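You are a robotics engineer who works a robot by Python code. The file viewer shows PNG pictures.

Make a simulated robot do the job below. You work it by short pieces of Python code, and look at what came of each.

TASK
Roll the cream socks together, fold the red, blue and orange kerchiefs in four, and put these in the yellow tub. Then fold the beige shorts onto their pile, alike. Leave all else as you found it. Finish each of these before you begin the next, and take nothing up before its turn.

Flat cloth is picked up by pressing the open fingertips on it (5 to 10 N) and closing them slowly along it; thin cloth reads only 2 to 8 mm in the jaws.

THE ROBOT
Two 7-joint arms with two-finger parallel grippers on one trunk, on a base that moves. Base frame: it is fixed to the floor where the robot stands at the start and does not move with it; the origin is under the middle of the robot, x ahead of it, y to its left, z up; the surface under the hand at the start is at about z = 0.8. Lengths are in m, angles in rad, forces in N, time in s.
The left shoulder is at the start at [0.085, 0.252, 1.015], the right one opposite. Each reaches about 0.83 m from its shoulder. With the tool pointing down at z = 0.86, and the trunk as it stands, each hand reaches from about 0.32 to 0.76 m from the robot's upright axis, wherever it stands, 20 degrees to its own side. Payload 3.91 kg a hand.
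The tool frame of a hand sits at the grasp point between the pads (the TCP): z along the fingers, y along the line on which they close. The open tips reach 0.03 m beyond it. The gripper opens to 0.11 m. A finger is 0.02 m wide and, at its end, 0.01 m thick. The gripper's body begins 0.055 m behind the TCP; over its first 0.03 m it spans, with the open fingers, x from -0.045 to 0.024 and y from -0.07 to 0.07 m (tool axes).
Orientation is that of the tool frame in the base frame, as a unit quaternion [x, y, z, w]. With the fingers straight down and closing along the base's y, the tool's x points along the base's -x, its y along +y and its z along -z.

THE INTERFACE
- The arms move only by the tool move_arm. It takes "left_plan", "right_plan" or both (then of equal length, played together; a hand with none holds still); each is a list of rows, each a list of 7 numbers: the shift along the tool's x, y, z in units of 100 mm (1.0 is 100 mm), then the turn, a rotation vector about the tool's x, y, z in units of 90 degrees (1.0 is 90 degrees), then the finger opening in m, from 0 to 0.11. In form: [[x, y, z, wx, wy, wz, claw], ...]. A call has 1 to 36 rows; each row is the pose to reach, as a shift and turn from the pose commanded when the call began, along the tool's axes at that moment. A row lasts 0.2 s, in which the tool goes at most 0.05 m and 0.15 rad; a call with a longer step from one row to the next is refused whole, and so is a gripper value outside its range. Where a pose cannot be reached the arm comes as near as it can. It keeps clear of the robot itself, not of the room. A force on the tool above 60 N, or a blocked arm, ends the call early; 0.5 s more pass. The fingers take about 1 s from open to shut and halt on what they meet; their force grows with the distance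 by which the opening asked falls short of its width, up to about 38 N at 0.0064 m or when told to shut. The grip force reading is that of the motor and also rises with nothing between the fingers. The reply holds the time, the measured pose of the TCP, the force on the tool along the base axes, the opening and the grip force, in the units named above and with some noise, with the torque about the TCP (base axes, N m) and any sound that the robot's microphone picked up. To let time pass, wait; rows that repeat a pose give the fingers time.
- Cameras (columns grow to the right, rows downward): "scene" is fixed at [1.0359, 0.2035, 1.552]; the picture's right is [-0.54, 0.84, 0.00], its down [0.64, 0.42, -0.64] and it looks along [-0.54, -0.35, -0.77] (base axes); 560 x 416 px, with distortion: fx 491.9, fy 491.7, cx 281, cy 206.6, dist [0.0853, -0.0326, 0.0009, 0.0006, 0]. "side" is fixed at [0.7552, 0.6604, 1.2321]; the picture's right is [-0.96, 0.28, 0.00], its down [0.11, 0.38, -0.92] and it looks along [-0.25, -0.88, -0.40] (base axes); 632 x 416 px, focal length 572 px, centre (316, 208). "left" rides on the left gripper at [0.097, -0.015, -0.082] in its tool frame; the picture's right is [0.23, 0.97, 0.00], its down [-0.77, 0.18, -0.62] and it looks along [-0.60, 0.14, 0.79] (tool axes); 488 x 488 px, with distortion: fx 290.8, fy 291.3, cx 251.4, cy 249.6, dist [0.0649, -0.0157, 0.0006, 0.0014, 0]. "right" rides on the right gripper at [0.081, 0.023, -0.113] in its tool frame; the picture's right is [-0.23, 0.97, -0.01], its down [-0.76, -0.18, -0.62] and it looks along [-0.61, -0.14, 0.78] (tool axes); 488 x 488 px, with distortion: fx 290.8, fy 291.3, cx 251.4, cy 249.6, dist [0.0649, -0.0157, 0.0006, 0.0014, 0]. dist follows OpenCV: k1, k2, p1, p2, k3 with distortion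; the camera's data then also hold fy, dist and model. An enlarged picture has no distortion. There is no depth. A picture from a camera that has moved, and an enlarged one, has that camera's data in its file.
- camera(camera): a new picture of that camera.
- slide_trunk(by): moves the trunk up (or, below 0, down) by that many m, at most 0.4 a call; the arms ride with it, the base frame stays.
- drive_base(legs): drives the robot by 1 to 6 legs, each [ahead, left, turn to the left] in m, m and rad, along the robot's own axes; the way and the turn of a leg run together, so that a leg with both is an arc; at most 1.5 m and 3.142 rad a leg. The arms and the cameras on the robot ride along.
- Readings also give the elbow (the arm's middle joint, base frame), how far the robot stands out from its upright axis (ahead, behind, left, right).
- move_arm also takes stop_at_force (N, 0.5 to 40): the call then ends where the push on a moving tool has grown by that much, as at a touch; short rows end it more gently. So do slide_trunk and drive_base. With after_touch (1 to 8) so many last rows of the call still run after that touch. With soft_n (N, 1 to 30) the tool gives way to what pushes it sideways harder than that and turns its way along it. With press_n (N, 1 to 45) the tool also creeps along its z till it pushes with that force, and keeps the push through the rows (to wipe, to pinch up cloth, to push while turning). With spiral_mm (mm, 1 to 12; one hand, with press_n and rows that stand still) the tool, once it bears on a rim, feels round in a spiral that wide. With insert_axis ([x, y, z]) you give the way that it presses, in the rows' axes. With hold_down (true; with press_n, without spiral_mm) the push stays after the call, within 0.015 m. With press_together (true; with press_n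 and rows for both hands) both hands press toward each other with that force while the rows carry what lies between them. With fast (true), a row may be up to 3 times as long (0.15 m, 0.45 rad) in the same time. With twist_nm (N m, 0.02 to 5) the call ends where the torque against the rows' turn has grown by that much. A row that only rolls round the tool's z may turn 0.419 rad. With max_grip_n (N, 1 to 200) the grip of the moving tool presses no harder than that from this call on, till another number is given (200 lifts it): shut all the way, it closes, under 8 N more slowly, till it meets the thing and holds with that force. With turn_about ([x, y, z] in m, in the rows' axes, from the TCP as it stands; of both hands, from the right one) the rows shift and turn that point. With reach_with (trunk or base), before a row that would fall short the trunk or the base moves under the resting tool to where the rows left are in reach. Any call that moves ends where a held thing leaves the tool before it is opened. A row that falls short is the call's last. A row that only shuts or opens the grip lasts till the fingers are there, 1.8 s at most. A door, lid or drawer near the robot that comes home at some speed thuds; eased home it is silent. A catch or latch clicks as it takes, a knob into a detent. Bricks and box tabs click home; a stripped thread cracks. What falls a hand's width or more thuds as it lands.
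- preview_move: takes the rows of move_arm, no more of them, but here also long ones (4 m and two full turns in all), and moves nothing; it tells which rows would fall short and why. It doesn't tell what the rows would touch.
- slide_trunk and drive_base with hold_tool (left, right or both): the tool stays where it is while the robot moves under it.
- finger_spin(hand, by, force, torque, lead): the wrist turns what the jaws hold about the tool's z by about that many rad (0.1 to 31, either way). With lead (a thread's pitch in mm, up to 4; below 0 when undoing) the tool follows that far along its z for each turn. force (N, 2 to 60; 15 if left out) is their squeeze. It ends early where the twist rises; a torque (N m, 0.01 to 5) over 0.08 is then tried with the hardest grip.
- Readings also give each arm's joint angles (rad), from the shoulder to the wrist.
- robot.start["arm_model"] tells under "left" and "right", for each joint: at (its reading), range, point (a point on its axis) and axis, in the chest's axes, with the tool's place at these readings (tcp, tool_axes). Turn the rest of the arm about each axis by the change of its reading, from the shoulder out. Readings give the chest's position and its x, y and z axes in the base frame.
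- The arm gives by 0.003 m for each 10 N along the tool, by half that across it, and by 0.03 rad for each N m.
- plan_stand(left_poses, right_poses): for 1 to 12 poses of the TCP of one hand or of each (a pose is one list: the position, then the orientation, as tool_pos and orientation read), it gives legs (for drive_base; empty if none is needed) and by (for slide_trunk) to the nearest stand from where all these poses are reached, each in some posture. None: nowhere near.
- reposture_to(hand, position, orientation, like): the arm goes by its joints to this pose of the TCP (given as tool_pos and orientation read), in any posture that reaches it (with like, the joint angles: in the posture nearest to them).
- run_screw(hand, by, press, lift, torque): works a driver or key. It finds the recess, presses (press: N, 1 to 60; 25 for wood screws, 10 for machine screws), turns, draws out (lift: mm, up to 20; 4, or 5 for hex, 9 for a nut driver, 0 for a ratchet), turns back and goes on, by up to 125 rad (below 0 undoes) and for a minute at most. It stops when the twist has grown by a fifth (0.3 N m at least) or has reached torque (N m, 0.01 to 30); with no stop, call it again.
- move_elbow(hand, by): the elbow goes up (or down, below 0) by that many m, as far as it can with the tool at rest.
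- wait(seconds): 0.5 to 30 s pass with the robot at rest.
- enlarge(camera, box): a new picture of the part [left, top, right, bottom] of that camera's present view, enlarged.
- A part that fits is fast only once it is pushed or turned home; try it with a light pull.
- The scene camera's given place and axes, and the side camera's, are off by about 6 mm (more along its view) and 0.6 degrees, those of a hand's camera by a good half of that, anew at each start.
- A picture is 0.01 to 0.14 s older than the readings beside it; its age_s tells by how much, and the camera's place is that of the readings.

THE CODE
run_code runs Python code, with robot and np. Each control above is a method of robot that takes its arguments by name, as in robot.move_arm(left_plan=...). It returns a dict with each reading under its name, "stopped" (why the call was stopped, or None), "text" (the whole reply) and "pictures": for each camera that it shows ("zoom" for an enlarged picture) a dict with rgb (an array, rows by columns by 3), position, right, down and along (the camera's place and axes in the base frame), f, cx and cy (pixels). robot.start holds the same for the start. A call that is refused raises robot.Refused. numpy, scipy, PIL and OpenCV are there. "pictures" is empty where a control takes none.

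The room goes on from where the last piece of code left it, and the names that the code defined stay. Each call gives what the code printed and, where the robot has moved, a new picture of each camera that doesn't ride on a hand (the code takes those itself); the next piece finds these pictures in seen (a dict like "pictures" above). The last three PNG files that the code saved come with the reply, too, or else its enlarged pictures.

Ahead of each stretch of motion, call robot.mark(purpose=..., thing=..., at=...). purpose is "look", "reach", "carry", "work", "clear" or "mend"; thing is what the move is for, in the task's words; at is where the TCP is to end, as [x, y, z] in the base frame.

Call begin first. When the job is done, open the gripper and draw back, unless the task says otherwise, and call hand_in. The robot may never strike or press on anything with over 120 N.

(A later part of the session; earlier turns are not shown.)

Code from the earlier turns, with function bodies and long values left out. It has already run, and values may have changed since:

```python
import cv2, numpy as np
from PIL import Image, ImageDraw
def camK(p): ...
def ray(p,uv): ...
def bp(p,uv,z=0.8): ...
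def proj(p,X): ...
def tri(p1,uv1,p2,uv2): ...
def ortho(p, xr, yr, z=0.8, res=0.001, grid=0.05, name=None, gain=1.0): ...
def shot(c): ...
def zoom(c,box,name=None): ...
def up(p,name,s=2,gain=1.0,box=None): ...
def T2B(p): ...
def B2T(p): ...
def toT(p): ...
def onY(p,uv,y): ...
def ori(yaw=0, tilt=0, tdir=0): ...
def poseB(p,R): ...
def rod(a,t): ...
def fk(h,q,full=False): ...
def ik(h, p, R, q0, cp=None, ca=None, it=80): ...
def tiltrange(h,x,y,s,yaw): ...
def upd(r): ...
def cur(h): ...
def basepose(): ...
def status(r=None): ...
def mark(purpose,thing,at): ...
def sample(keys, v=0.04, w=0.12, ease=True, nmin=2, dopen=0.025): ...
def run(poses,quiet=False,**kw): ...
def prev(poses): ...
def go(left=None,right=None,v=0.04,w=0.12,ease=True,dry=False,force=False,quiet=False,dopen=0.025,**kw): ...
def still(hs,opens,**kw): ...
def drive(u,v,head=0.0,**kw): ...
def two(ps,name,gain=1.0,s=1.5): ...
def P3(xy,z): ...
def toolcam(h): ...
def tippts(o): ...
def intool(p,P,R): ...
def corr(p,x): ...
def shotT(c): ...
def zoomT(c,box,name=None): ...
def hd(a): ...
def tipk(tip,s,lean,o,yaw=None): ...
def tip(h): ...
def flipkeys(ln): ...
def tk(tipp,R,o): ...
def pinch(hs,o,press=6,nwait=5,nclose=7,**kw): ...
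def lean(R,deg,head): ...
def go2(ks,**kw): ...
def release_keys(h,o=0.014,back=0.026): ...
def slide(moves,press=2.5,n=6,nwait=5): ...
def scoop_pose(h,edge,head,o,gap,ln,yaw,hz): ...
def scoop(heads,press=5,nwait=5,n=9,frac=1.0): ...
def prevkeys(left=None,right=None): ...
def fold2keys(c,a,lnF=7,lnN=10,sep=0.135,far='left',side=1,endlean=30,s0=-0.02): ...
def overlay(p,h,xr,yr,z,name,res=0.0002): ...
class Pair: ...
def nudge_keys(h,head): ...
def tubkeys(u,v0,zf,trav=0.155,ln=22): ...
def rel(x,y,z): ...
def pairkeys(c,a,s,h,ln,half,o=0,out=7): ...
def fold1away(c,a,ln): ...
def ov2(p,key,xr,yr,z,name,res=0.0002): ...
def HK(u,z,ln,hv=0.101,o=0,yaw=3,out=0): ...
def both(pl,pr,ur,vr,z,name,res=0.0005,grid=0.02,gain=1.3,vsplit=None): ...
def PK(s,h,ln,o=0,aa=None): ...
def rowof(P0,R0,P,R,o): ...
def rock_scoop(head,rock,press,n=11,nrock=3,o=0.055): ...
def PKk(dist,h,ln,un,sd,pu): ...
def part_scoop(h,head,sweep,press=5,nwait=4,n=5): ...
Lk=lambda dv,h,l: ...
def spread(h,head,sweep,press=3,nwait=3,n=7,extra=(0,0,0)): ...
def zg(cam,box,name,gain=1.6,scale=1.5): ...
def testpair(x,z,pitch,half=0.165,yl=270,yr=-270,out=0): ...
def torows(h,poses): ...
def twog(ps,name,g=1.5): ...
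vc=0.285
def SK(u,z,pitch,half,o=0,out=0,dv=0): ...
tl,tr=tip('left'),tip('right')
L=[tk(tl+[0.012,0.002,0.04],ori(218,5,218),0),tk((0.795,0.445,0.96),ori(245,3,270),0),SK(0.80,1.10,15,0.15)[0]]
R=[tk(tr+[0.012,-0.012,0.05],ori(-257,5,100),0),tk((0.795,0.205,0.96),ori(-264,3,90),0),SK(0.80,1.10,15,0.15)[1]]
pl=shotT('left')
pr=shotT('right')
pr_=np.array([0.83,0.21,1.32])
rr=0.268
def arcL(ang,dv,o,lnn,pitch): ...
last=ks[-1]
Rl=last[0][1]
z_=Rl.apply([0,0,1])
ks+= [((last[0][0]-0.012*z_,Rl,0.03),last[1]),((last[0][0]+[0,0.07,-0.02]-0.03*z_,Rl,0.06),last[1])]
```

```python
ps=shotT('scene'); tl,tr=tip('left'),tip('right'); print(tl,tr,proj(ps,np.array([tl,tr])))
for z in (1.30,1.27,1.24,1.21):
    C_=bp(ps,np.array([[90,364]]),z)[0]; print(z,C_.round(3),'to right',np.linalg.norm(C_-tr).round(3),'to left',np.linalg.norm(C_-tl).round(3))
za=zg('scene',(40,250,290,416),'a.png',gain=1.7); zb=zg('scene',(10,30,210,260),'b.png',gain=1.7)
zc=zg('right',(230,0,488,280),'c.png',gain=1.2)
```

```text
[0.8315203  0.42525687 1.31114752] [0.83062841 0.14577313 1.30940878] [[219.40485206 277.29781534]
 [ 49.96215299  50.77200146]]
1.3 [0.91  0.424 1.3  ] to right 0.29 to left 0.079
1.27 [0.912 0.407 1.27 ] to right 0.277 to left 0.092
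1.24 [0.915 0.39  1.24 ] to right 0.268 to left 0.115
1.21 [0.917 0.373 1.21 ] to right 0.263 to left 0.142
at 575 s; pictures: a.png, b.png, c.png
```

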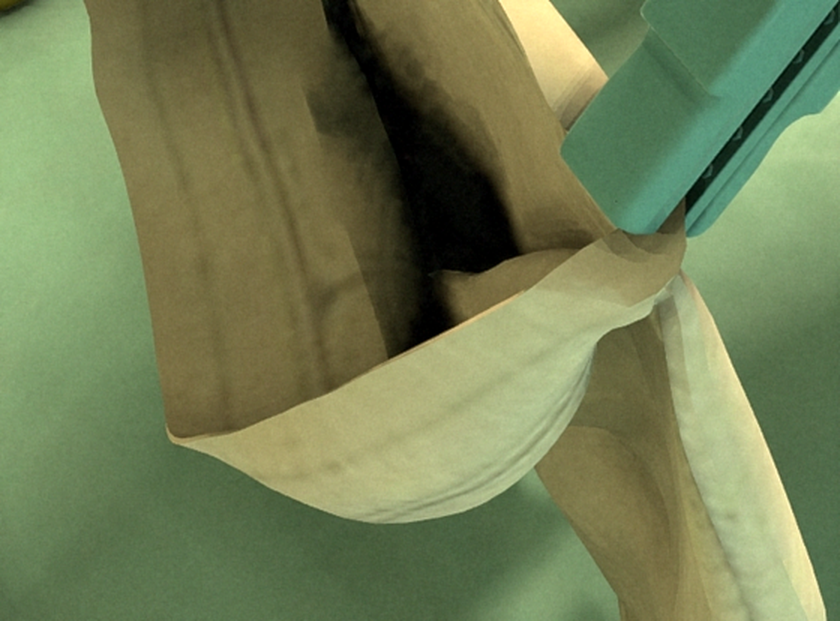

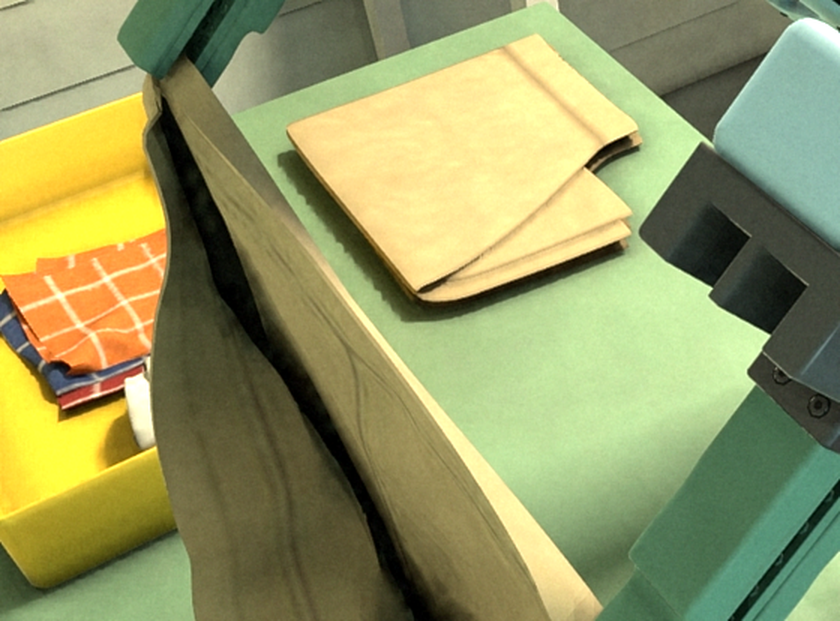

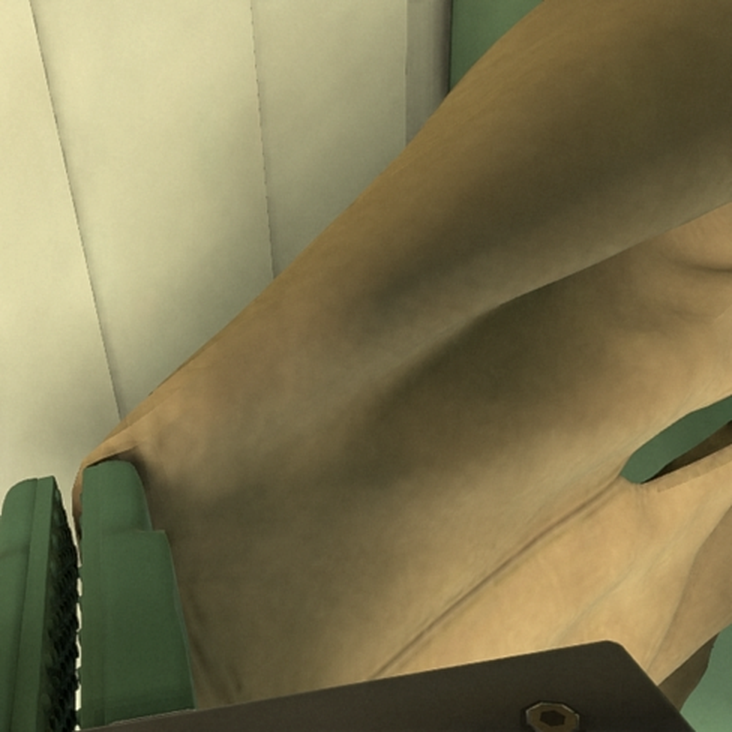

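```python
def onplane(p,uv,u0):
    c_,v_=ray(p,np.array([uv],float)); t_=(u0-c_[0])/v_[0,0]; return c_+v_[0]*t_
for q in ((352,348),(368,440),(335,275),(190,65)):
    print(q,onplane(zb,(q[0]/1.5,q[1]/1.5),0.828).round(3))
for q in ((620,480),(370,675),(490,578)):
    print(q,onplane(zc,(q[0]/1.5,q[1]/1.5),0.825).round(3))
zd=zg('scene',(30,35,110,115),'a.png',gain=1.7); ze=zg('left',(0,200,260,488),'b.png',gain=1.4,scale=2)
```

```text
(352, 348) [0.828 0.285 1.29 ]
(368, 440) [0.828 0.265 1.234]
(335, 275) [0.828 0.292 1.322]
(190, 65) [0.828 0.201 1.335]
(620, 480) [0.825 0.269 1.04 ]
(370, 675) [0.825 0.252 1.22 ]
(490, 578) [0.825 0.257 1.146]
at 575 s; pictures: a.png, b.png
```

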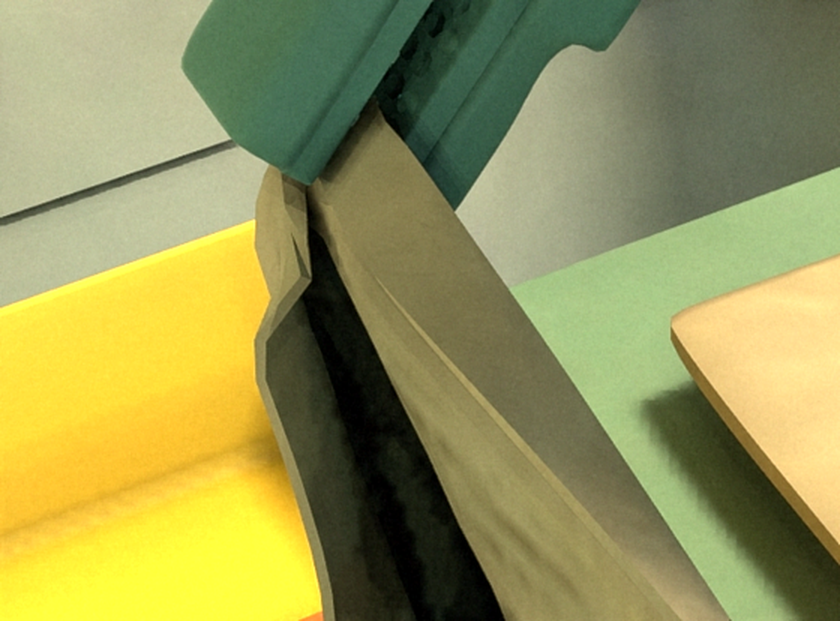

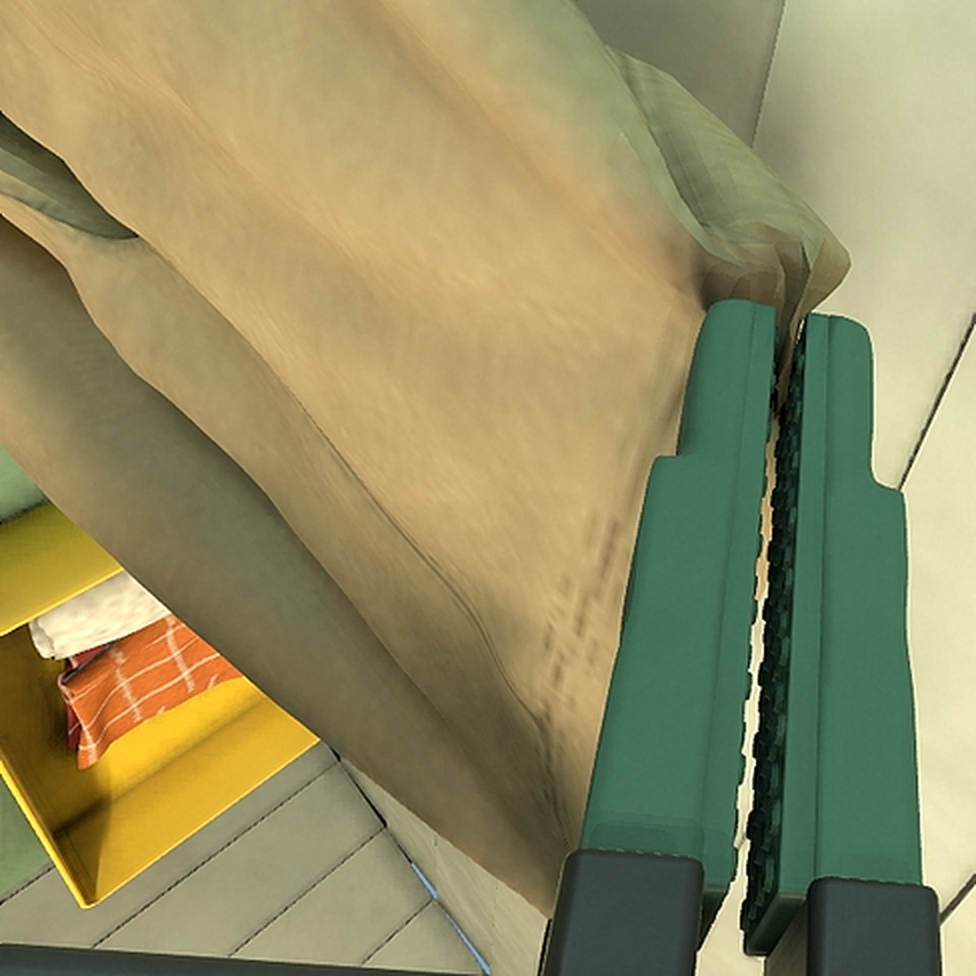

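```python
def zc2(cam,box,name,scale=1.6):
    z=zoomT(cam,box,name); g=z['rgb'].astype(float).mean(2); bl=cv2.GaussianBlur(g,(0,0),25); sm=cv2.GaussianBlur(g,(0,0),0.9)
    im=np.clip(128+500*(sm/(bl+3)-1)*0.8,0,255).astype(np.uint8)
    Image.fromarray(im).resize((int(im.shape[1]*scale),int(im.shape[0]*scale)),Image.LANCZOS).save(name); return z
z1=zc2('side',(0,0,200,200),'a.png'); z2=zc2('scene',(40,150,260,400),'b.png'); z3=zc2('side',(0,170,200,380),'c.png')
```

```text
at 575 s; pictures: a.png, b.png, c.png
```

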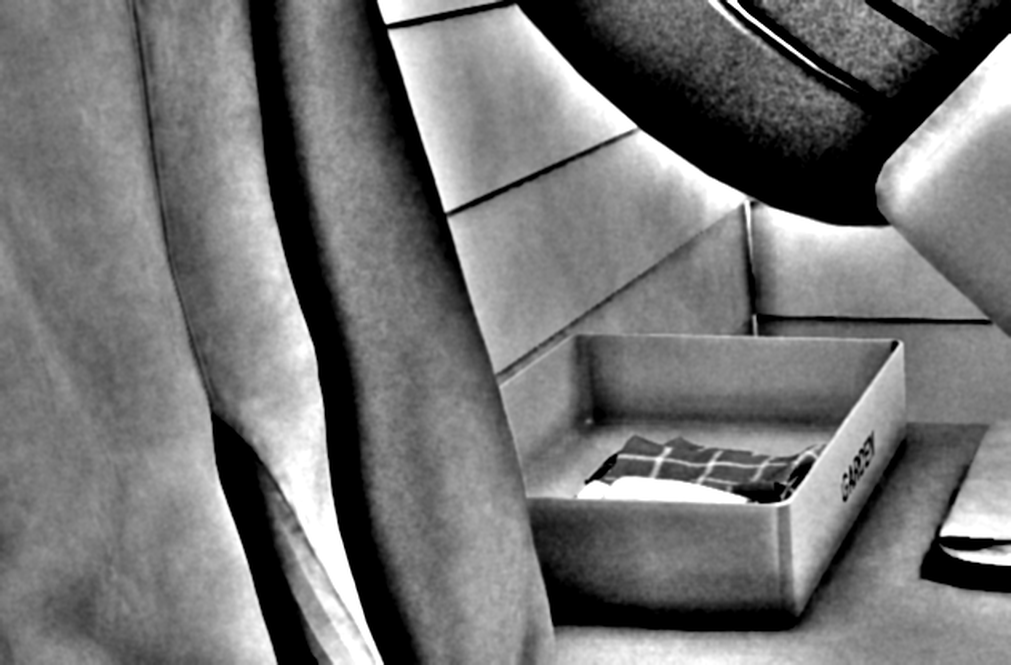

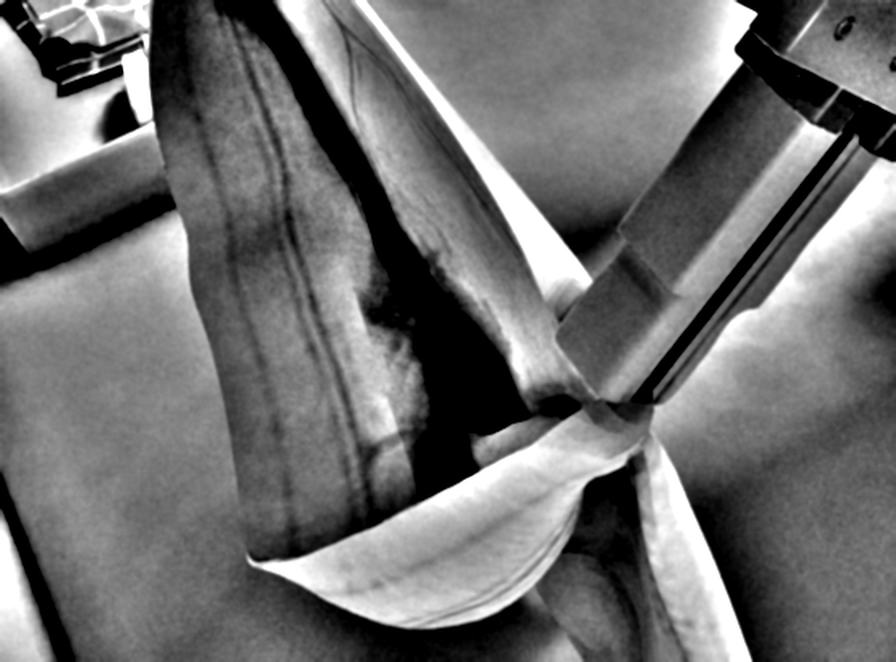

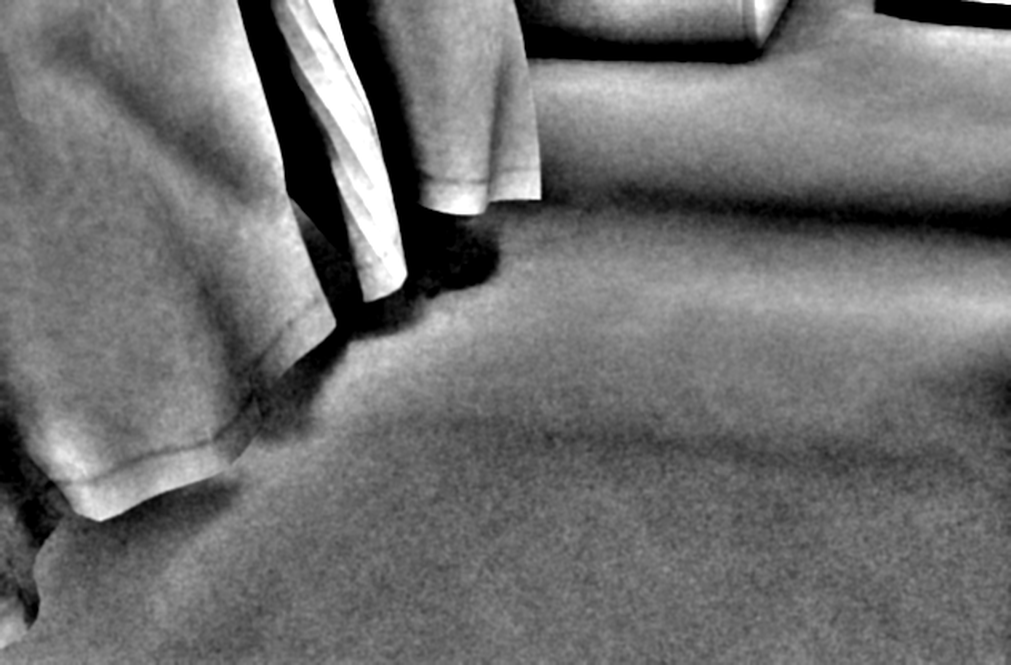

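```python
print('crotch L-R',tri(ze,(140/2,238/2),zc,(620/1.5,480/1.5)))
print('crotch L-side',tri(ze,(140/2,238/2),z1,(213/1.6,412/1.6)))
print('crotch R-side',tri(zc,(620/1.5,480/1.5),z1,(213/1.6,412/1.6)))
# seam points from the left camera, matched to the nearest ray on the seam curves of other cameras
def match(pA,q,pB,curve):
    cv=np.array(curve,float); tt=np.linspace(0,len(cv)-1,200); pts=np.c_[np.interp(tt,range(len(cv)),cv[:,0]),np.interp(tt,range(len(cv)),cv[:,1])]
    best=min(((tri(pA,q,pB,tuple(x))) for x in pts),key=lambda r:r[1]); return best[0].round(3),round(best[1],4)
sc=[(352/1.5,348/1.5),(360/1.5,385/1.5),(368/1.5,440/1.5)]
sd_=[(213/1.6,412/1.6),(185/1.6,330/1.6),(160/1.6,210/1.6),(147/1.6,100/1.6),(135/1.6,0)]
for q in ((300,400),(400,530),(460,605),(500,675),(545,720)):
    print(q,match(ze,(q[0]/2,q[1]/2),z1,sd_),match(ze,(q[0]/2,q[1]/2),zb,sc),onplane(ze,(q[0]/2,q[1]/2),0.825).round(3))
```

```text
crotch L-R (array([0.8196    , 0.25935527, 1.05749674]), np.float64(0.0008075476523765041))
crotch L-side (array([0.82217636, 0.25676664, 1.05346786]), np.float64(0.003067899498276628))
crotch R-side (array([0.8207322 , 0.26153406, 1.054005  ]), np.float64(0.0008185166798233912))
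(300, 400) (array([0.826, 0.26 , 1.152]), np.float64(0.0)) (array([0.824, 0.218, 1.149]), np.float64(0.0513)) [0.825 0.264 1.155]
(400, 530) (array([0.837, 0.231, 1.192]), np.float64(0.0066)) (array([0.826, 0.244, 1.206]), np.float64(0.0098)) [0.825 0.259 1.21 ]
(460, 605) (array([0.86 , 0.175, 1.193]), np.float64(0.0238)) (array([0.825, 0.258, 1.239]), np.float64(0.0001)) [0.825 0.258 1.239]
(500, 675) (array([0.876, 0.132, 1.198]), np.float64(0.045)) (array([0.822, 0.257, 1.262]), np.float64(0.0)) [0.825 0.247 1.258]
(545, 720) (array([0.895, 0.09 , 1.203]), np.float64(0.0609)) (array([0.823, 0.271, 1.281]), np.float64(0.0076)) [0.825 0.252 1.278]
at 575 s; pictures: none, as the robot has not moved
```

```python
def layk(du=0.0,half=0.137):
    return [SK(0.862+du,1.30,62,half),SK(0.85+du,1.265,62,half),SK(0.78+du,1.185,58,half),SK(0.66+du,1.07,45,half),SK(0.53+du,0.945,28,half),SK(0.41+du,0.815,8,half)]
for bu in (0.03,0.06):
    ks=layk(0.193-bu); print(bu,end=' '); go(left=[k[0] for k in ks],right=[k[1] for k in ks],dry=True,v=0.04)
```

```text
0.03 32 rows; preview: left hand would fall short: row 3, 4, 5, 6, 7, 8, 9, 27, 28, 29, 30, 31, 32 (row 3: the arm is stretched; short by 0.026 m and 0.017 rad; another posture of the arm reaches the last pose; with reach_with the robot looks for a place from which the rows are in reach)
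right hand would fall short: row 3, 4, 5, 6, 7, 8, 9, 27, 28, 29, 30, 31, 32 (row 3: the arm is stretched; short by 0.028 m and 0.017 rad; another posture of the arm reaches the last pose; with reach_with the robot looks for a place from which the rows are in reach)
0.06 29 rows; preview: left hand would fall short: row 3, 4, 5, 6, 23, 24, 25, 26, 27, 28, 29 (row 3: the arm is stretched; short by 0.018 m and 0.017 rad; another posture of the arm reaches the last pose; with reach_with the robot looks for a place from which the rows are in reach)
right hand would fall short: row 3, 4, 5, 6, 22, 23, 24, 25, 26, 27, 28, 29 (row 3: the arm is stretched; short by 0.02 m and 0.017 rad; another posture of the arm reaches the last pose; with reach_with the robot looks for a place from which the rows are in reach)
at 575 s; pictures: scene, side
```

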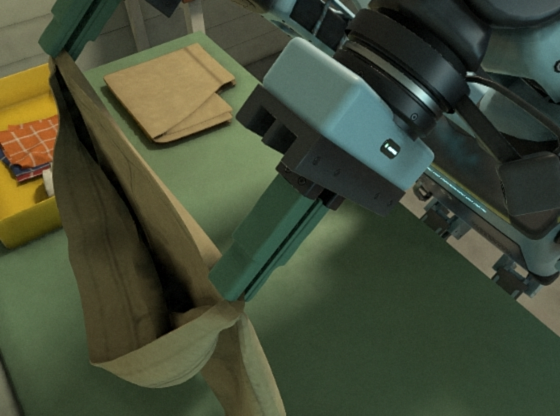

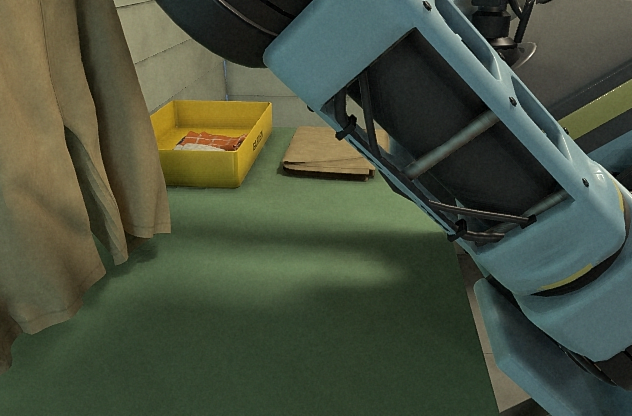

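```python
half=0.137
A_=[SK(0.90,1.315,58,half),SK(0.935,1.30,62,half),SK(0.915,1.25,60,half),SK(0.85,1.15,48,half)]
def B_(du): return [SK(0.585+du,1.04,30,half),SK(0.50+du,0.925,14,half),SK(0.415+du,0.816,2,half)]
ks=A_+[SK(0.85-0.19,1.15,48,half)]+B_(0.0)
go(left=[k[0] for k in A_],right=[k[1] for k in A_],dry=True,v=0.03)
ks=[SK(0.85,1.15,48,half)]+B_(0.19)
go(left=[k[0] for k in ks],right=[k[1] for k in ks],dry=True,v=0.03)
```

```text
11 rows; preview: every row is in reach
20 rows; preview: every row is in reach
at 575 s; pictures: scene, side
```

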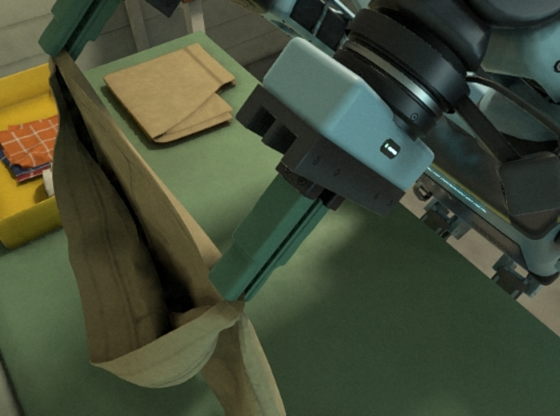

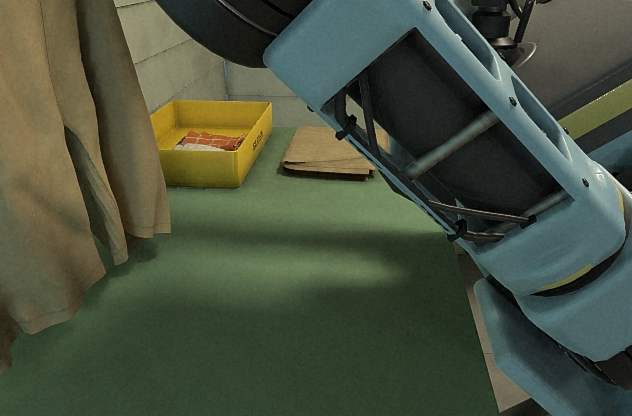

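```python
vc=0.265
A_=[SK(0.90,1.318,58,half),SK(0.935,1.305,62,half),SK(0.915,1.25,60,half),SK(0.85,1.15,48,half)]
mark('work','beige shorts',A_[-1][1][0])
go2(A_,v=[0.022,0.018,0.022,0.025])
twog([shotT('left'),shotT('right')],'c.png',g=1.1)
```

```text
14 rows; preview: every row is in reach
left p [0.8278 0.4038 1.1721] z [ 0.74 -0.   -0.67] yaw -90.1 open 0.003 grip 37.3 F [-0.5 -1.6 -0.6] elb [0.56 0.65 1.16]
right p [0.8292 0.1276 1.1688] z [ 0.74 -0.01 -0.67] yaw 89.9 open 0.004 grip 9.6 F [ 5.1  1.3 -3. ] elb [ 0.55 -0.11  1.15]
t 578.1 base [ 0.193  0.28  -0.003]
at 579 s; pictures: scene, side, c.png
```

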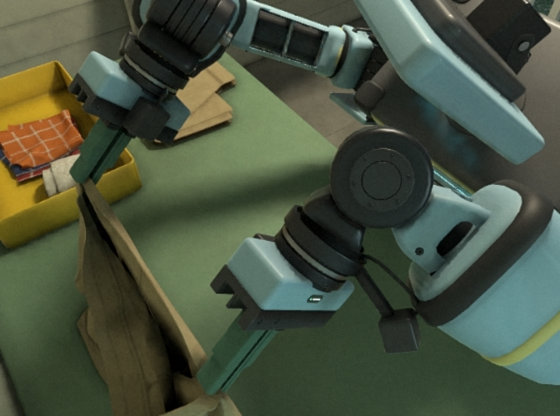

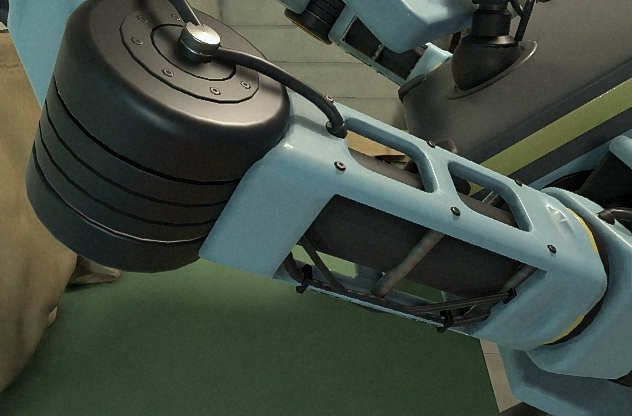

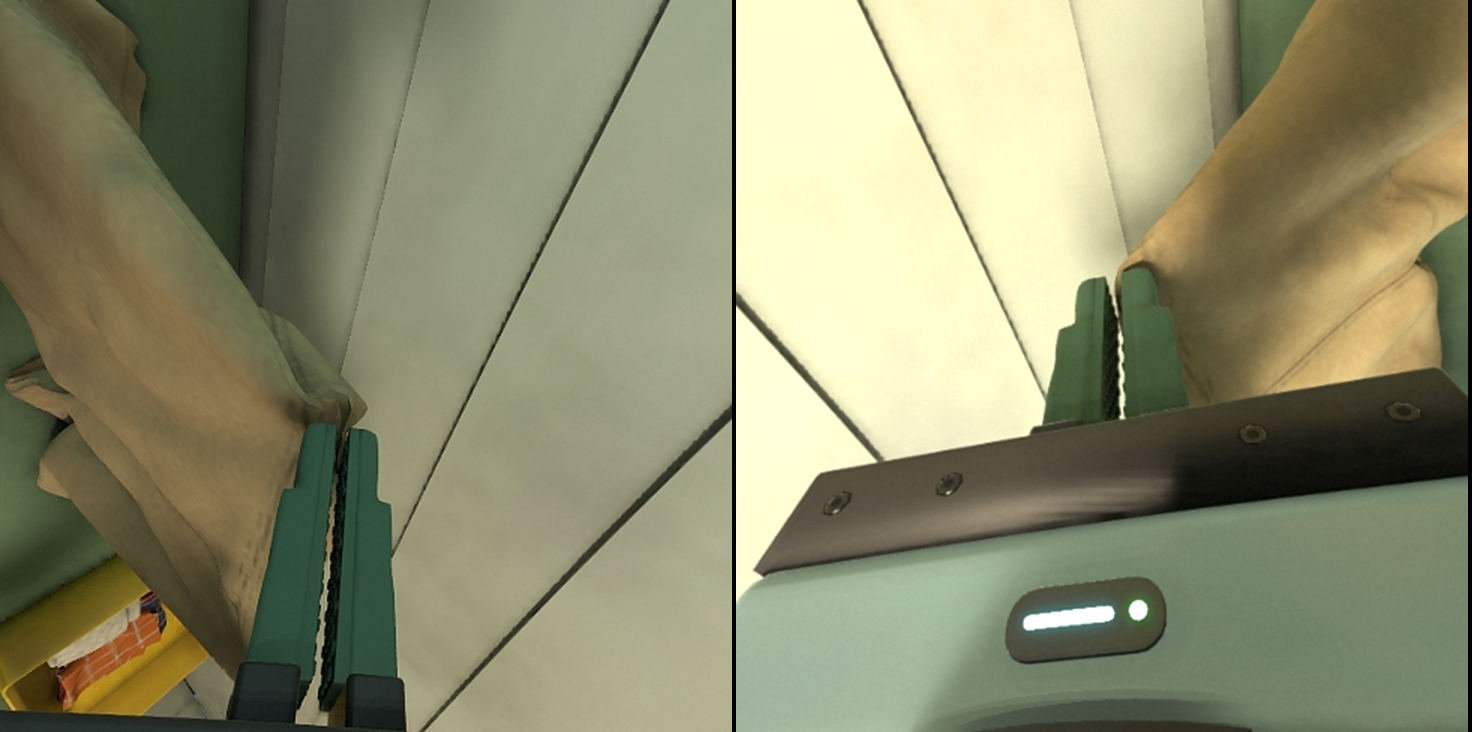

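```python
mark('work','beige shorts',(0.64,0.128,1.17))
drive(0.003,0.278)
ks=B_(0.0)
mark('work','beige shorts',ks[-1][1][0])
go2(ks,v=0.027)
twog([shotT('left'),shotT('right')],'c.png',g=1.2)
ps=shotT('scene'); ortho(ps,(0.33,1.0),(-0.15,0.62),z=0.81,res=0.0009,grid=0.05,name='a.png',gain=1.5)
```

```text
left p [0.6384 0.4038 1.1727] z [ 0.74  0.   -0.67] yaw -89.9 open 0.003 grip 37.8 F [-1.  -0.6 -0.9] elb [0.37 0.64 1.16]
right p [0.6412 0.1279 1.1702] z [ 0.74 -0.   -0.67] yaw -269.8 open 0.004 grip 9.7 F [ 4.9  1.  -3.1] elb [ 0.37 -0.11  1.15]
t 580.8 base [0.007 0.274 0.005]
17 rows; preview: every row is in reach
left p [0.4137 0.4026 0.8482] z [ 0.04 -0.   -1.  ] yaw -90.0 open 0.003 grip 38.1 F [-1.1 -0.1  0.8] elb [0.34 0.66 1.2 ]
right p [0.4134 0.1282 0.8462] z [ 0.03 -0.   -1.  ] yaw -269.9 open 0.004 grip 8.8 F [ 4.8  0.3 -3.3] elb [ 0.34 -0.14  1.17]
t 585.8 base [0.006 0.274 0.005]
at 586 s; pictures: scene, side, c.png, a.png
```

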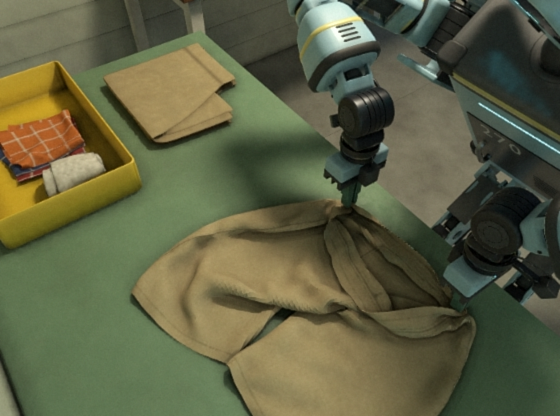

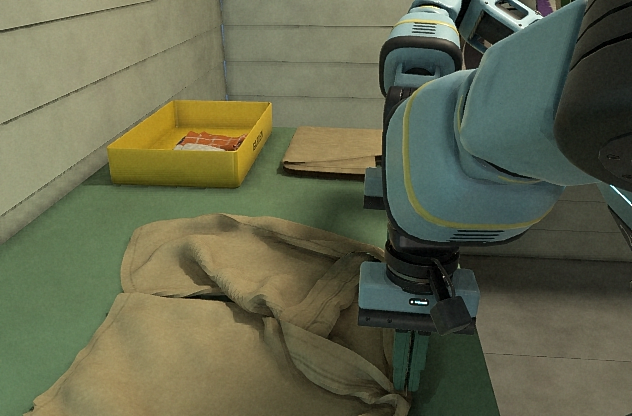

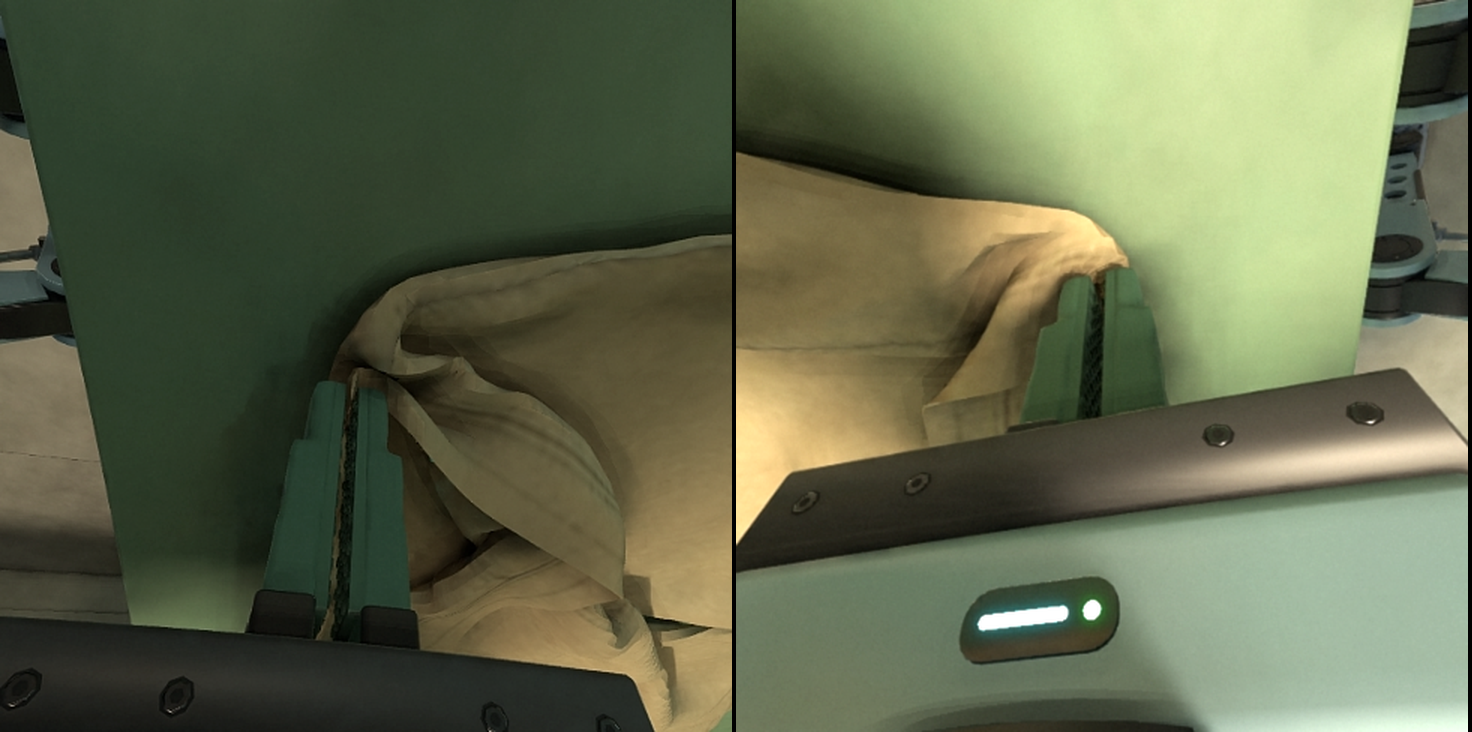

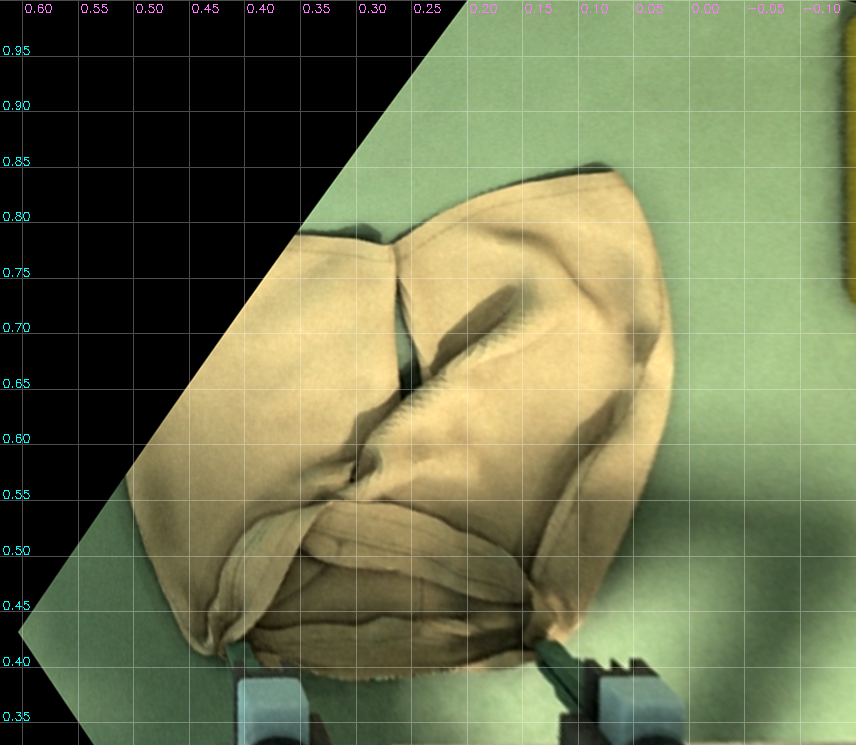

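```python
za=zg('scene',(300,180,420,300),'a.png',gain=1.8); zb=zg('right',(60,110,300,330),'b.png',gain=1.1,scale=2); zc=zg('side',(260,230,420,380),'c.png',gain=1.8)
```

```text
at 586 s; pictures: a.png, b.png, c.png
```

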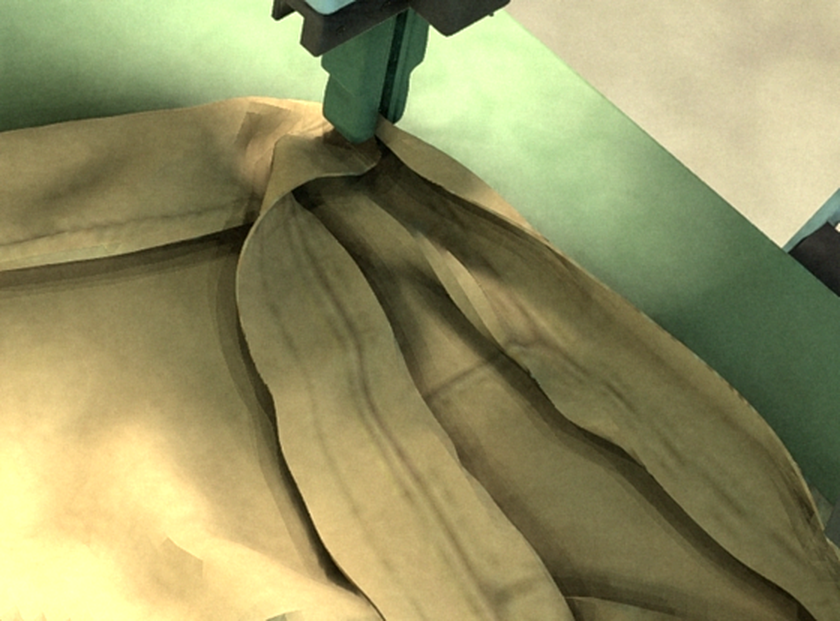

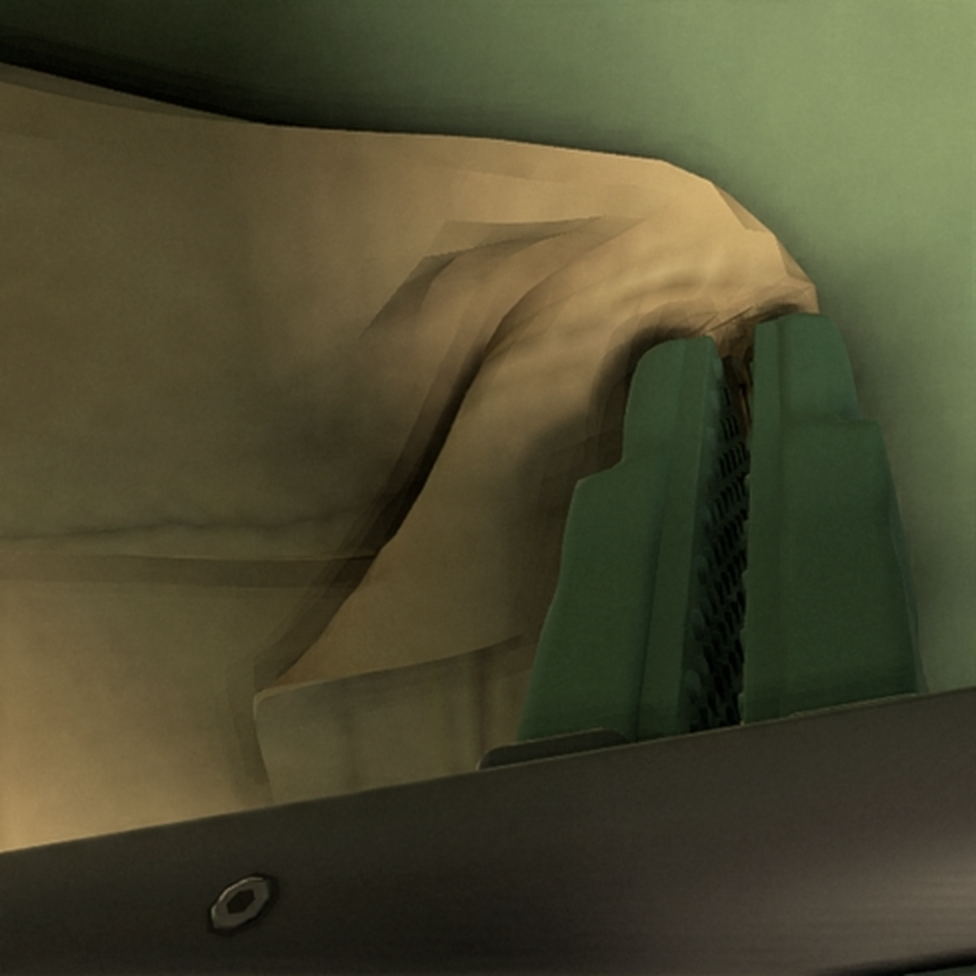

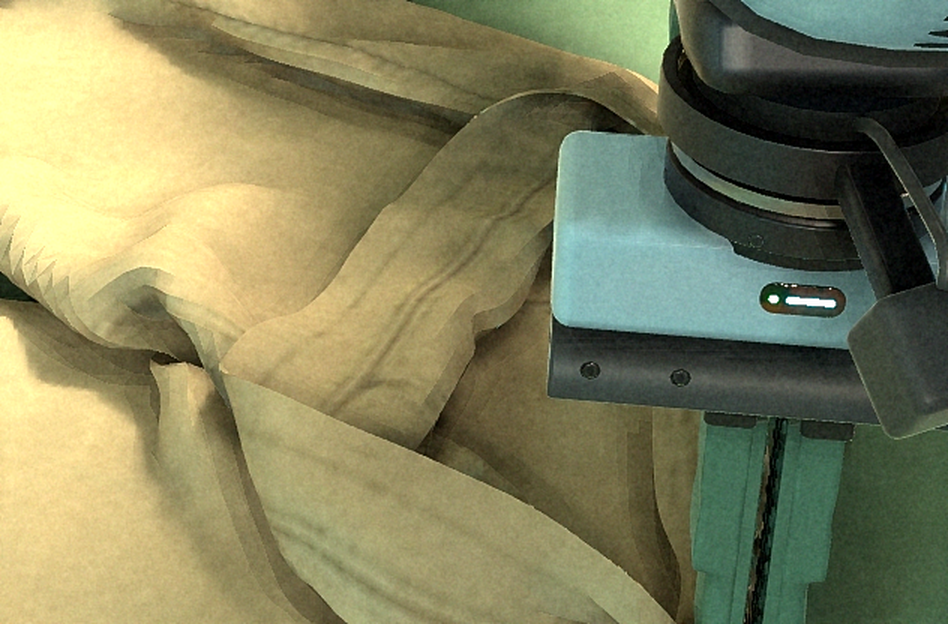

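```python
cs=[(x/1.5,y/1.5) for x,y in ((615,105),(590,97),(550,90),(510,98),(470,122),(430,162),(385,205),(330,285),(250,330))]
for q in ((345,173),(310,180),(285,192),(262,213),(245,245),(237,290),(250,360),(275,420),(320,550)):
    print(q,match(za,(q[0]/1.5,q[1]/1.5),zc,cs))
ca=[(x/1.5,y/1.5) for x,y in ((375,165),(345,173),(310,180),(285,192),(262,213),(245,245),(237,290),(250,360))]
print('kink in right cam',match(zb,(258/2,695/2),za,ca))
sa=[(x/1.5,y/1.5) for x,y in ((0,243),(100,228),(200,208),(250,203))]
for q in ((0,540),(150,528),(350,518)): print('seam',match(zb,(q[0]/2,q[1]/2),za,sa))
```

```text
(345, 173) (array([0.462, 0.171, 0.853]), np.float64(0.0001))
(310, 180) (array([0.472, 0.165, 0.85 ]), np.float64(0.0001))
(285, 192) (array([0.481, 0.162, 0.846]), np.float64(0.0))
(262, 213) (array([0.49 , 0.161, 0.84 ]), np.float64(0.0))
(245, 245) (array([0.5  , 0.165, 0.833]), np.float64(0.0001))
(237, 290) (array([0.511, 0.174, 0.825]), np.float64(0.0001))
(250, 360) (array([0.524, 0.199, 0.821]), np.float64(0.0002))
(275, 420) (array([0.532, 0.222, 0.818]), np.float64(0.0))
(320, 550) (array([0.554, 0.272, 0.822]), np.float64(0.0002))
kink in right cam (array([0.507, 0.168, 0.816]), np.float64(0.0036))
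seam (array([0.524, 0.126, 0.823]), np.float64(0.0001))
seam (array([0.505, 0.13 , 0.819]), np.float64(0.0))
seam (array([0.479, 0.138, 0.813]), np.float64(0.0001))
at 586 s; pictures: none, as the robot has not moved
```

```python
t=tip('right'); R0=cur('right')[1]
ks=[tk(t+[0,0,0.004],R0,0.024),tk(t+[0,-0.004,0.045],R0,0.034),tk((0.44,0.14,0.89),ori(-215),0.045),tk((0.467,0.158,0.885),ori(-172),0.05)]
mark('reach','beige shorts',ks[-1][0])
go(right=ks,v=[0.012,0.025,0.03,0.03],w=0.14)
pr=shotT('right'); za=zg('scene',(300,180,420,300),'a.png',gain=1.8); zb=zg('right',(100,60,400,330),'b.png',gain=1.3,scale=2); zc=zg('side',(260,230,420,380),'c.png',gain=1.8)
```

```text
17 rows; preview: every row is in reach
left p [0.4138 0.4026 0.8482] z [ 0.04  0.   -1.  ] yaw -90.0 open 0.003 grip 38.3 F [-0.8 -0.5  0.7] elb [0.34 0.66 1.2 ]
right p [0.4674 0.158  0.915 ] z [-0. -0. -1.] yaw -172.0 open 0.0495 grip 0.1 F [ 6.6 -0.5 -5. ] elb [ 0.37 -0.14  1.11]
t 589.8 base [0.006 0.274 0.005]
at 590 s; pictures: scene, side, a.png, b.png, c.png
```

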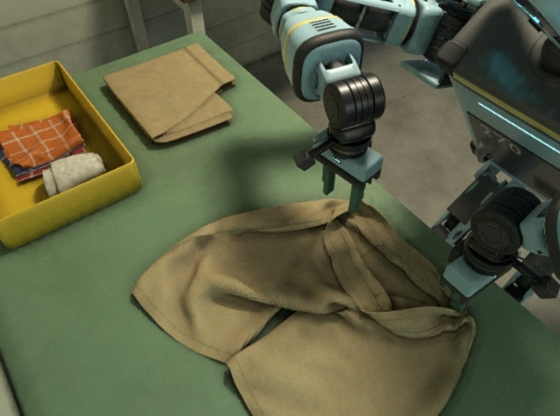

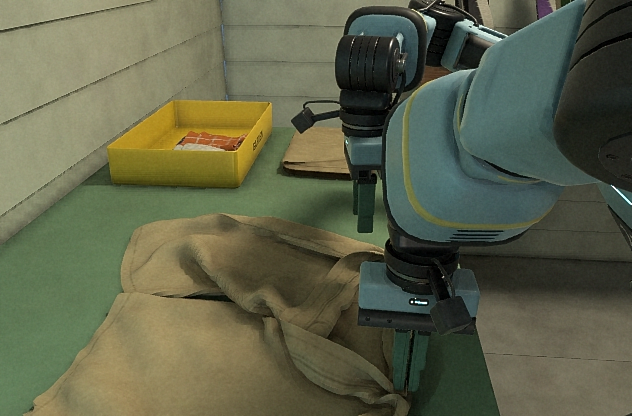

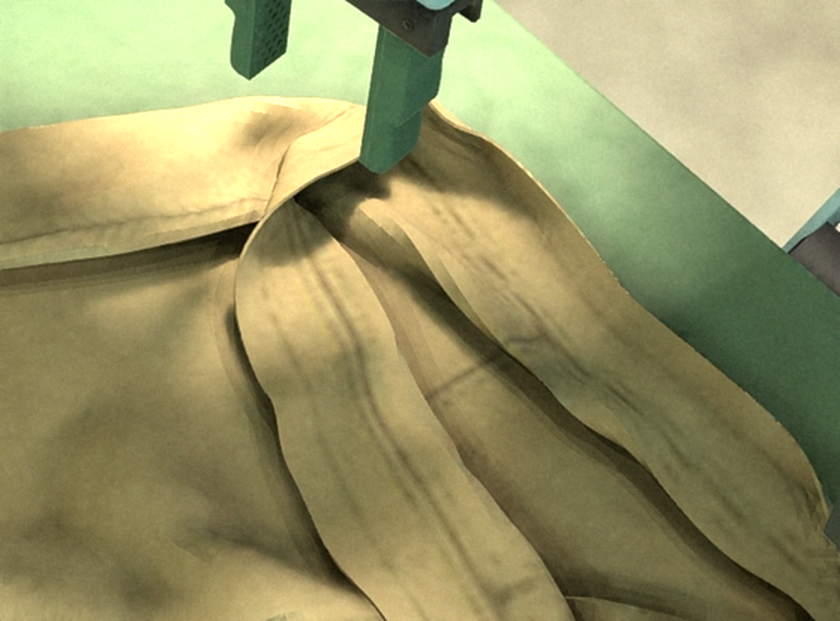

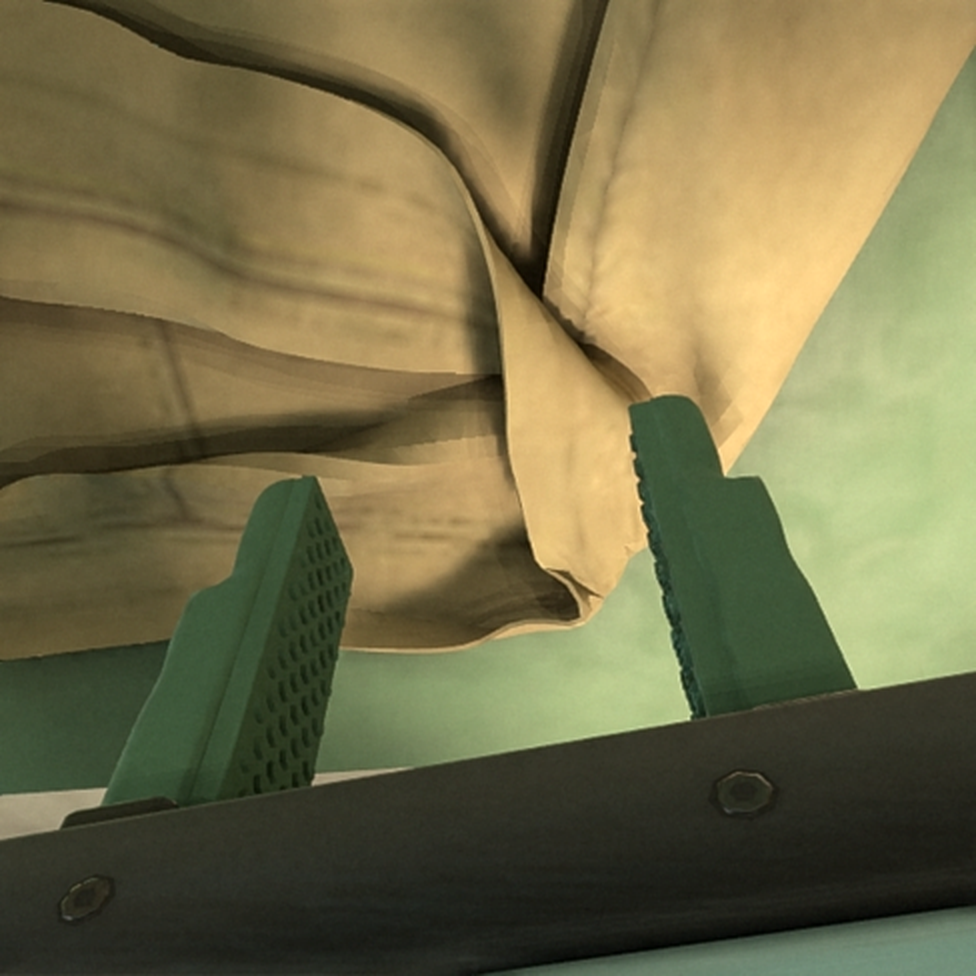

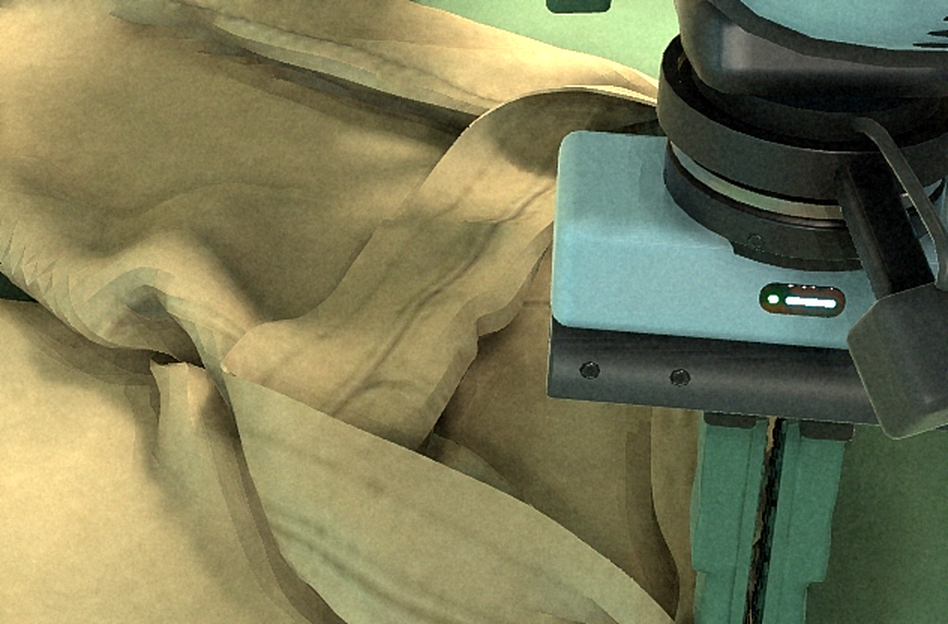

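```python
ca=[(x/1.5,y/1.5) for x,y in ((425,112),(400,135),(360,160),(310,182),(285,198),(262,218),(245,248),(236,290),(248,360))]
pts=[]
for q in ((585,622),(575,590),(540,565),(522,510),(508,440),(503,360),(495,285),(472,200),(430,135)):
    P_,e=match(zb,(q[0]/2,q[1]/2),za,ca); pts.append(P_); print(q,P_,e)
pts=np.array(pts); print(np.cumsum(np.linalg.norm(np.diff(pts,axis=0),axis=1)).round(3))
print('centre seam',bp(zb,np.array([(165,330),(200,445),(190,520)])/2,0.806).round(3))
zz=zc2('right',(210,130,330,260),'c.png',scale=2)
```

```text
(585, 622) [0.385 0.139 0.808] 0.0077
(575, 590) [0.391 0.141 0.807] 0.0
(540, 565) [0.409 0.15  0.82 ] 0.0
(522, 510) [0.428 0.153 0.824] 0.0002
(508, 440) [0.449 0.155 0.829] 0.0001
(503, 360) [0.468 0.155 0.83 ] 0.0001
(495, 285) [0.482 0.155 0.827] 0.0001
(472, 200) [0.495 0.159 0.812] 0.0
(430, 135) [0.498 0.17  0.765] 0.0024
[0.006 0.03  0.05  0.072 0.091 0.105 0.125 0.174]
centre seam [[0.472 0.232 0.806]
 [0.443 0.232 0.806]
 [0.422 0.241 0.806]]
at 590 s; pictures: c.png
```

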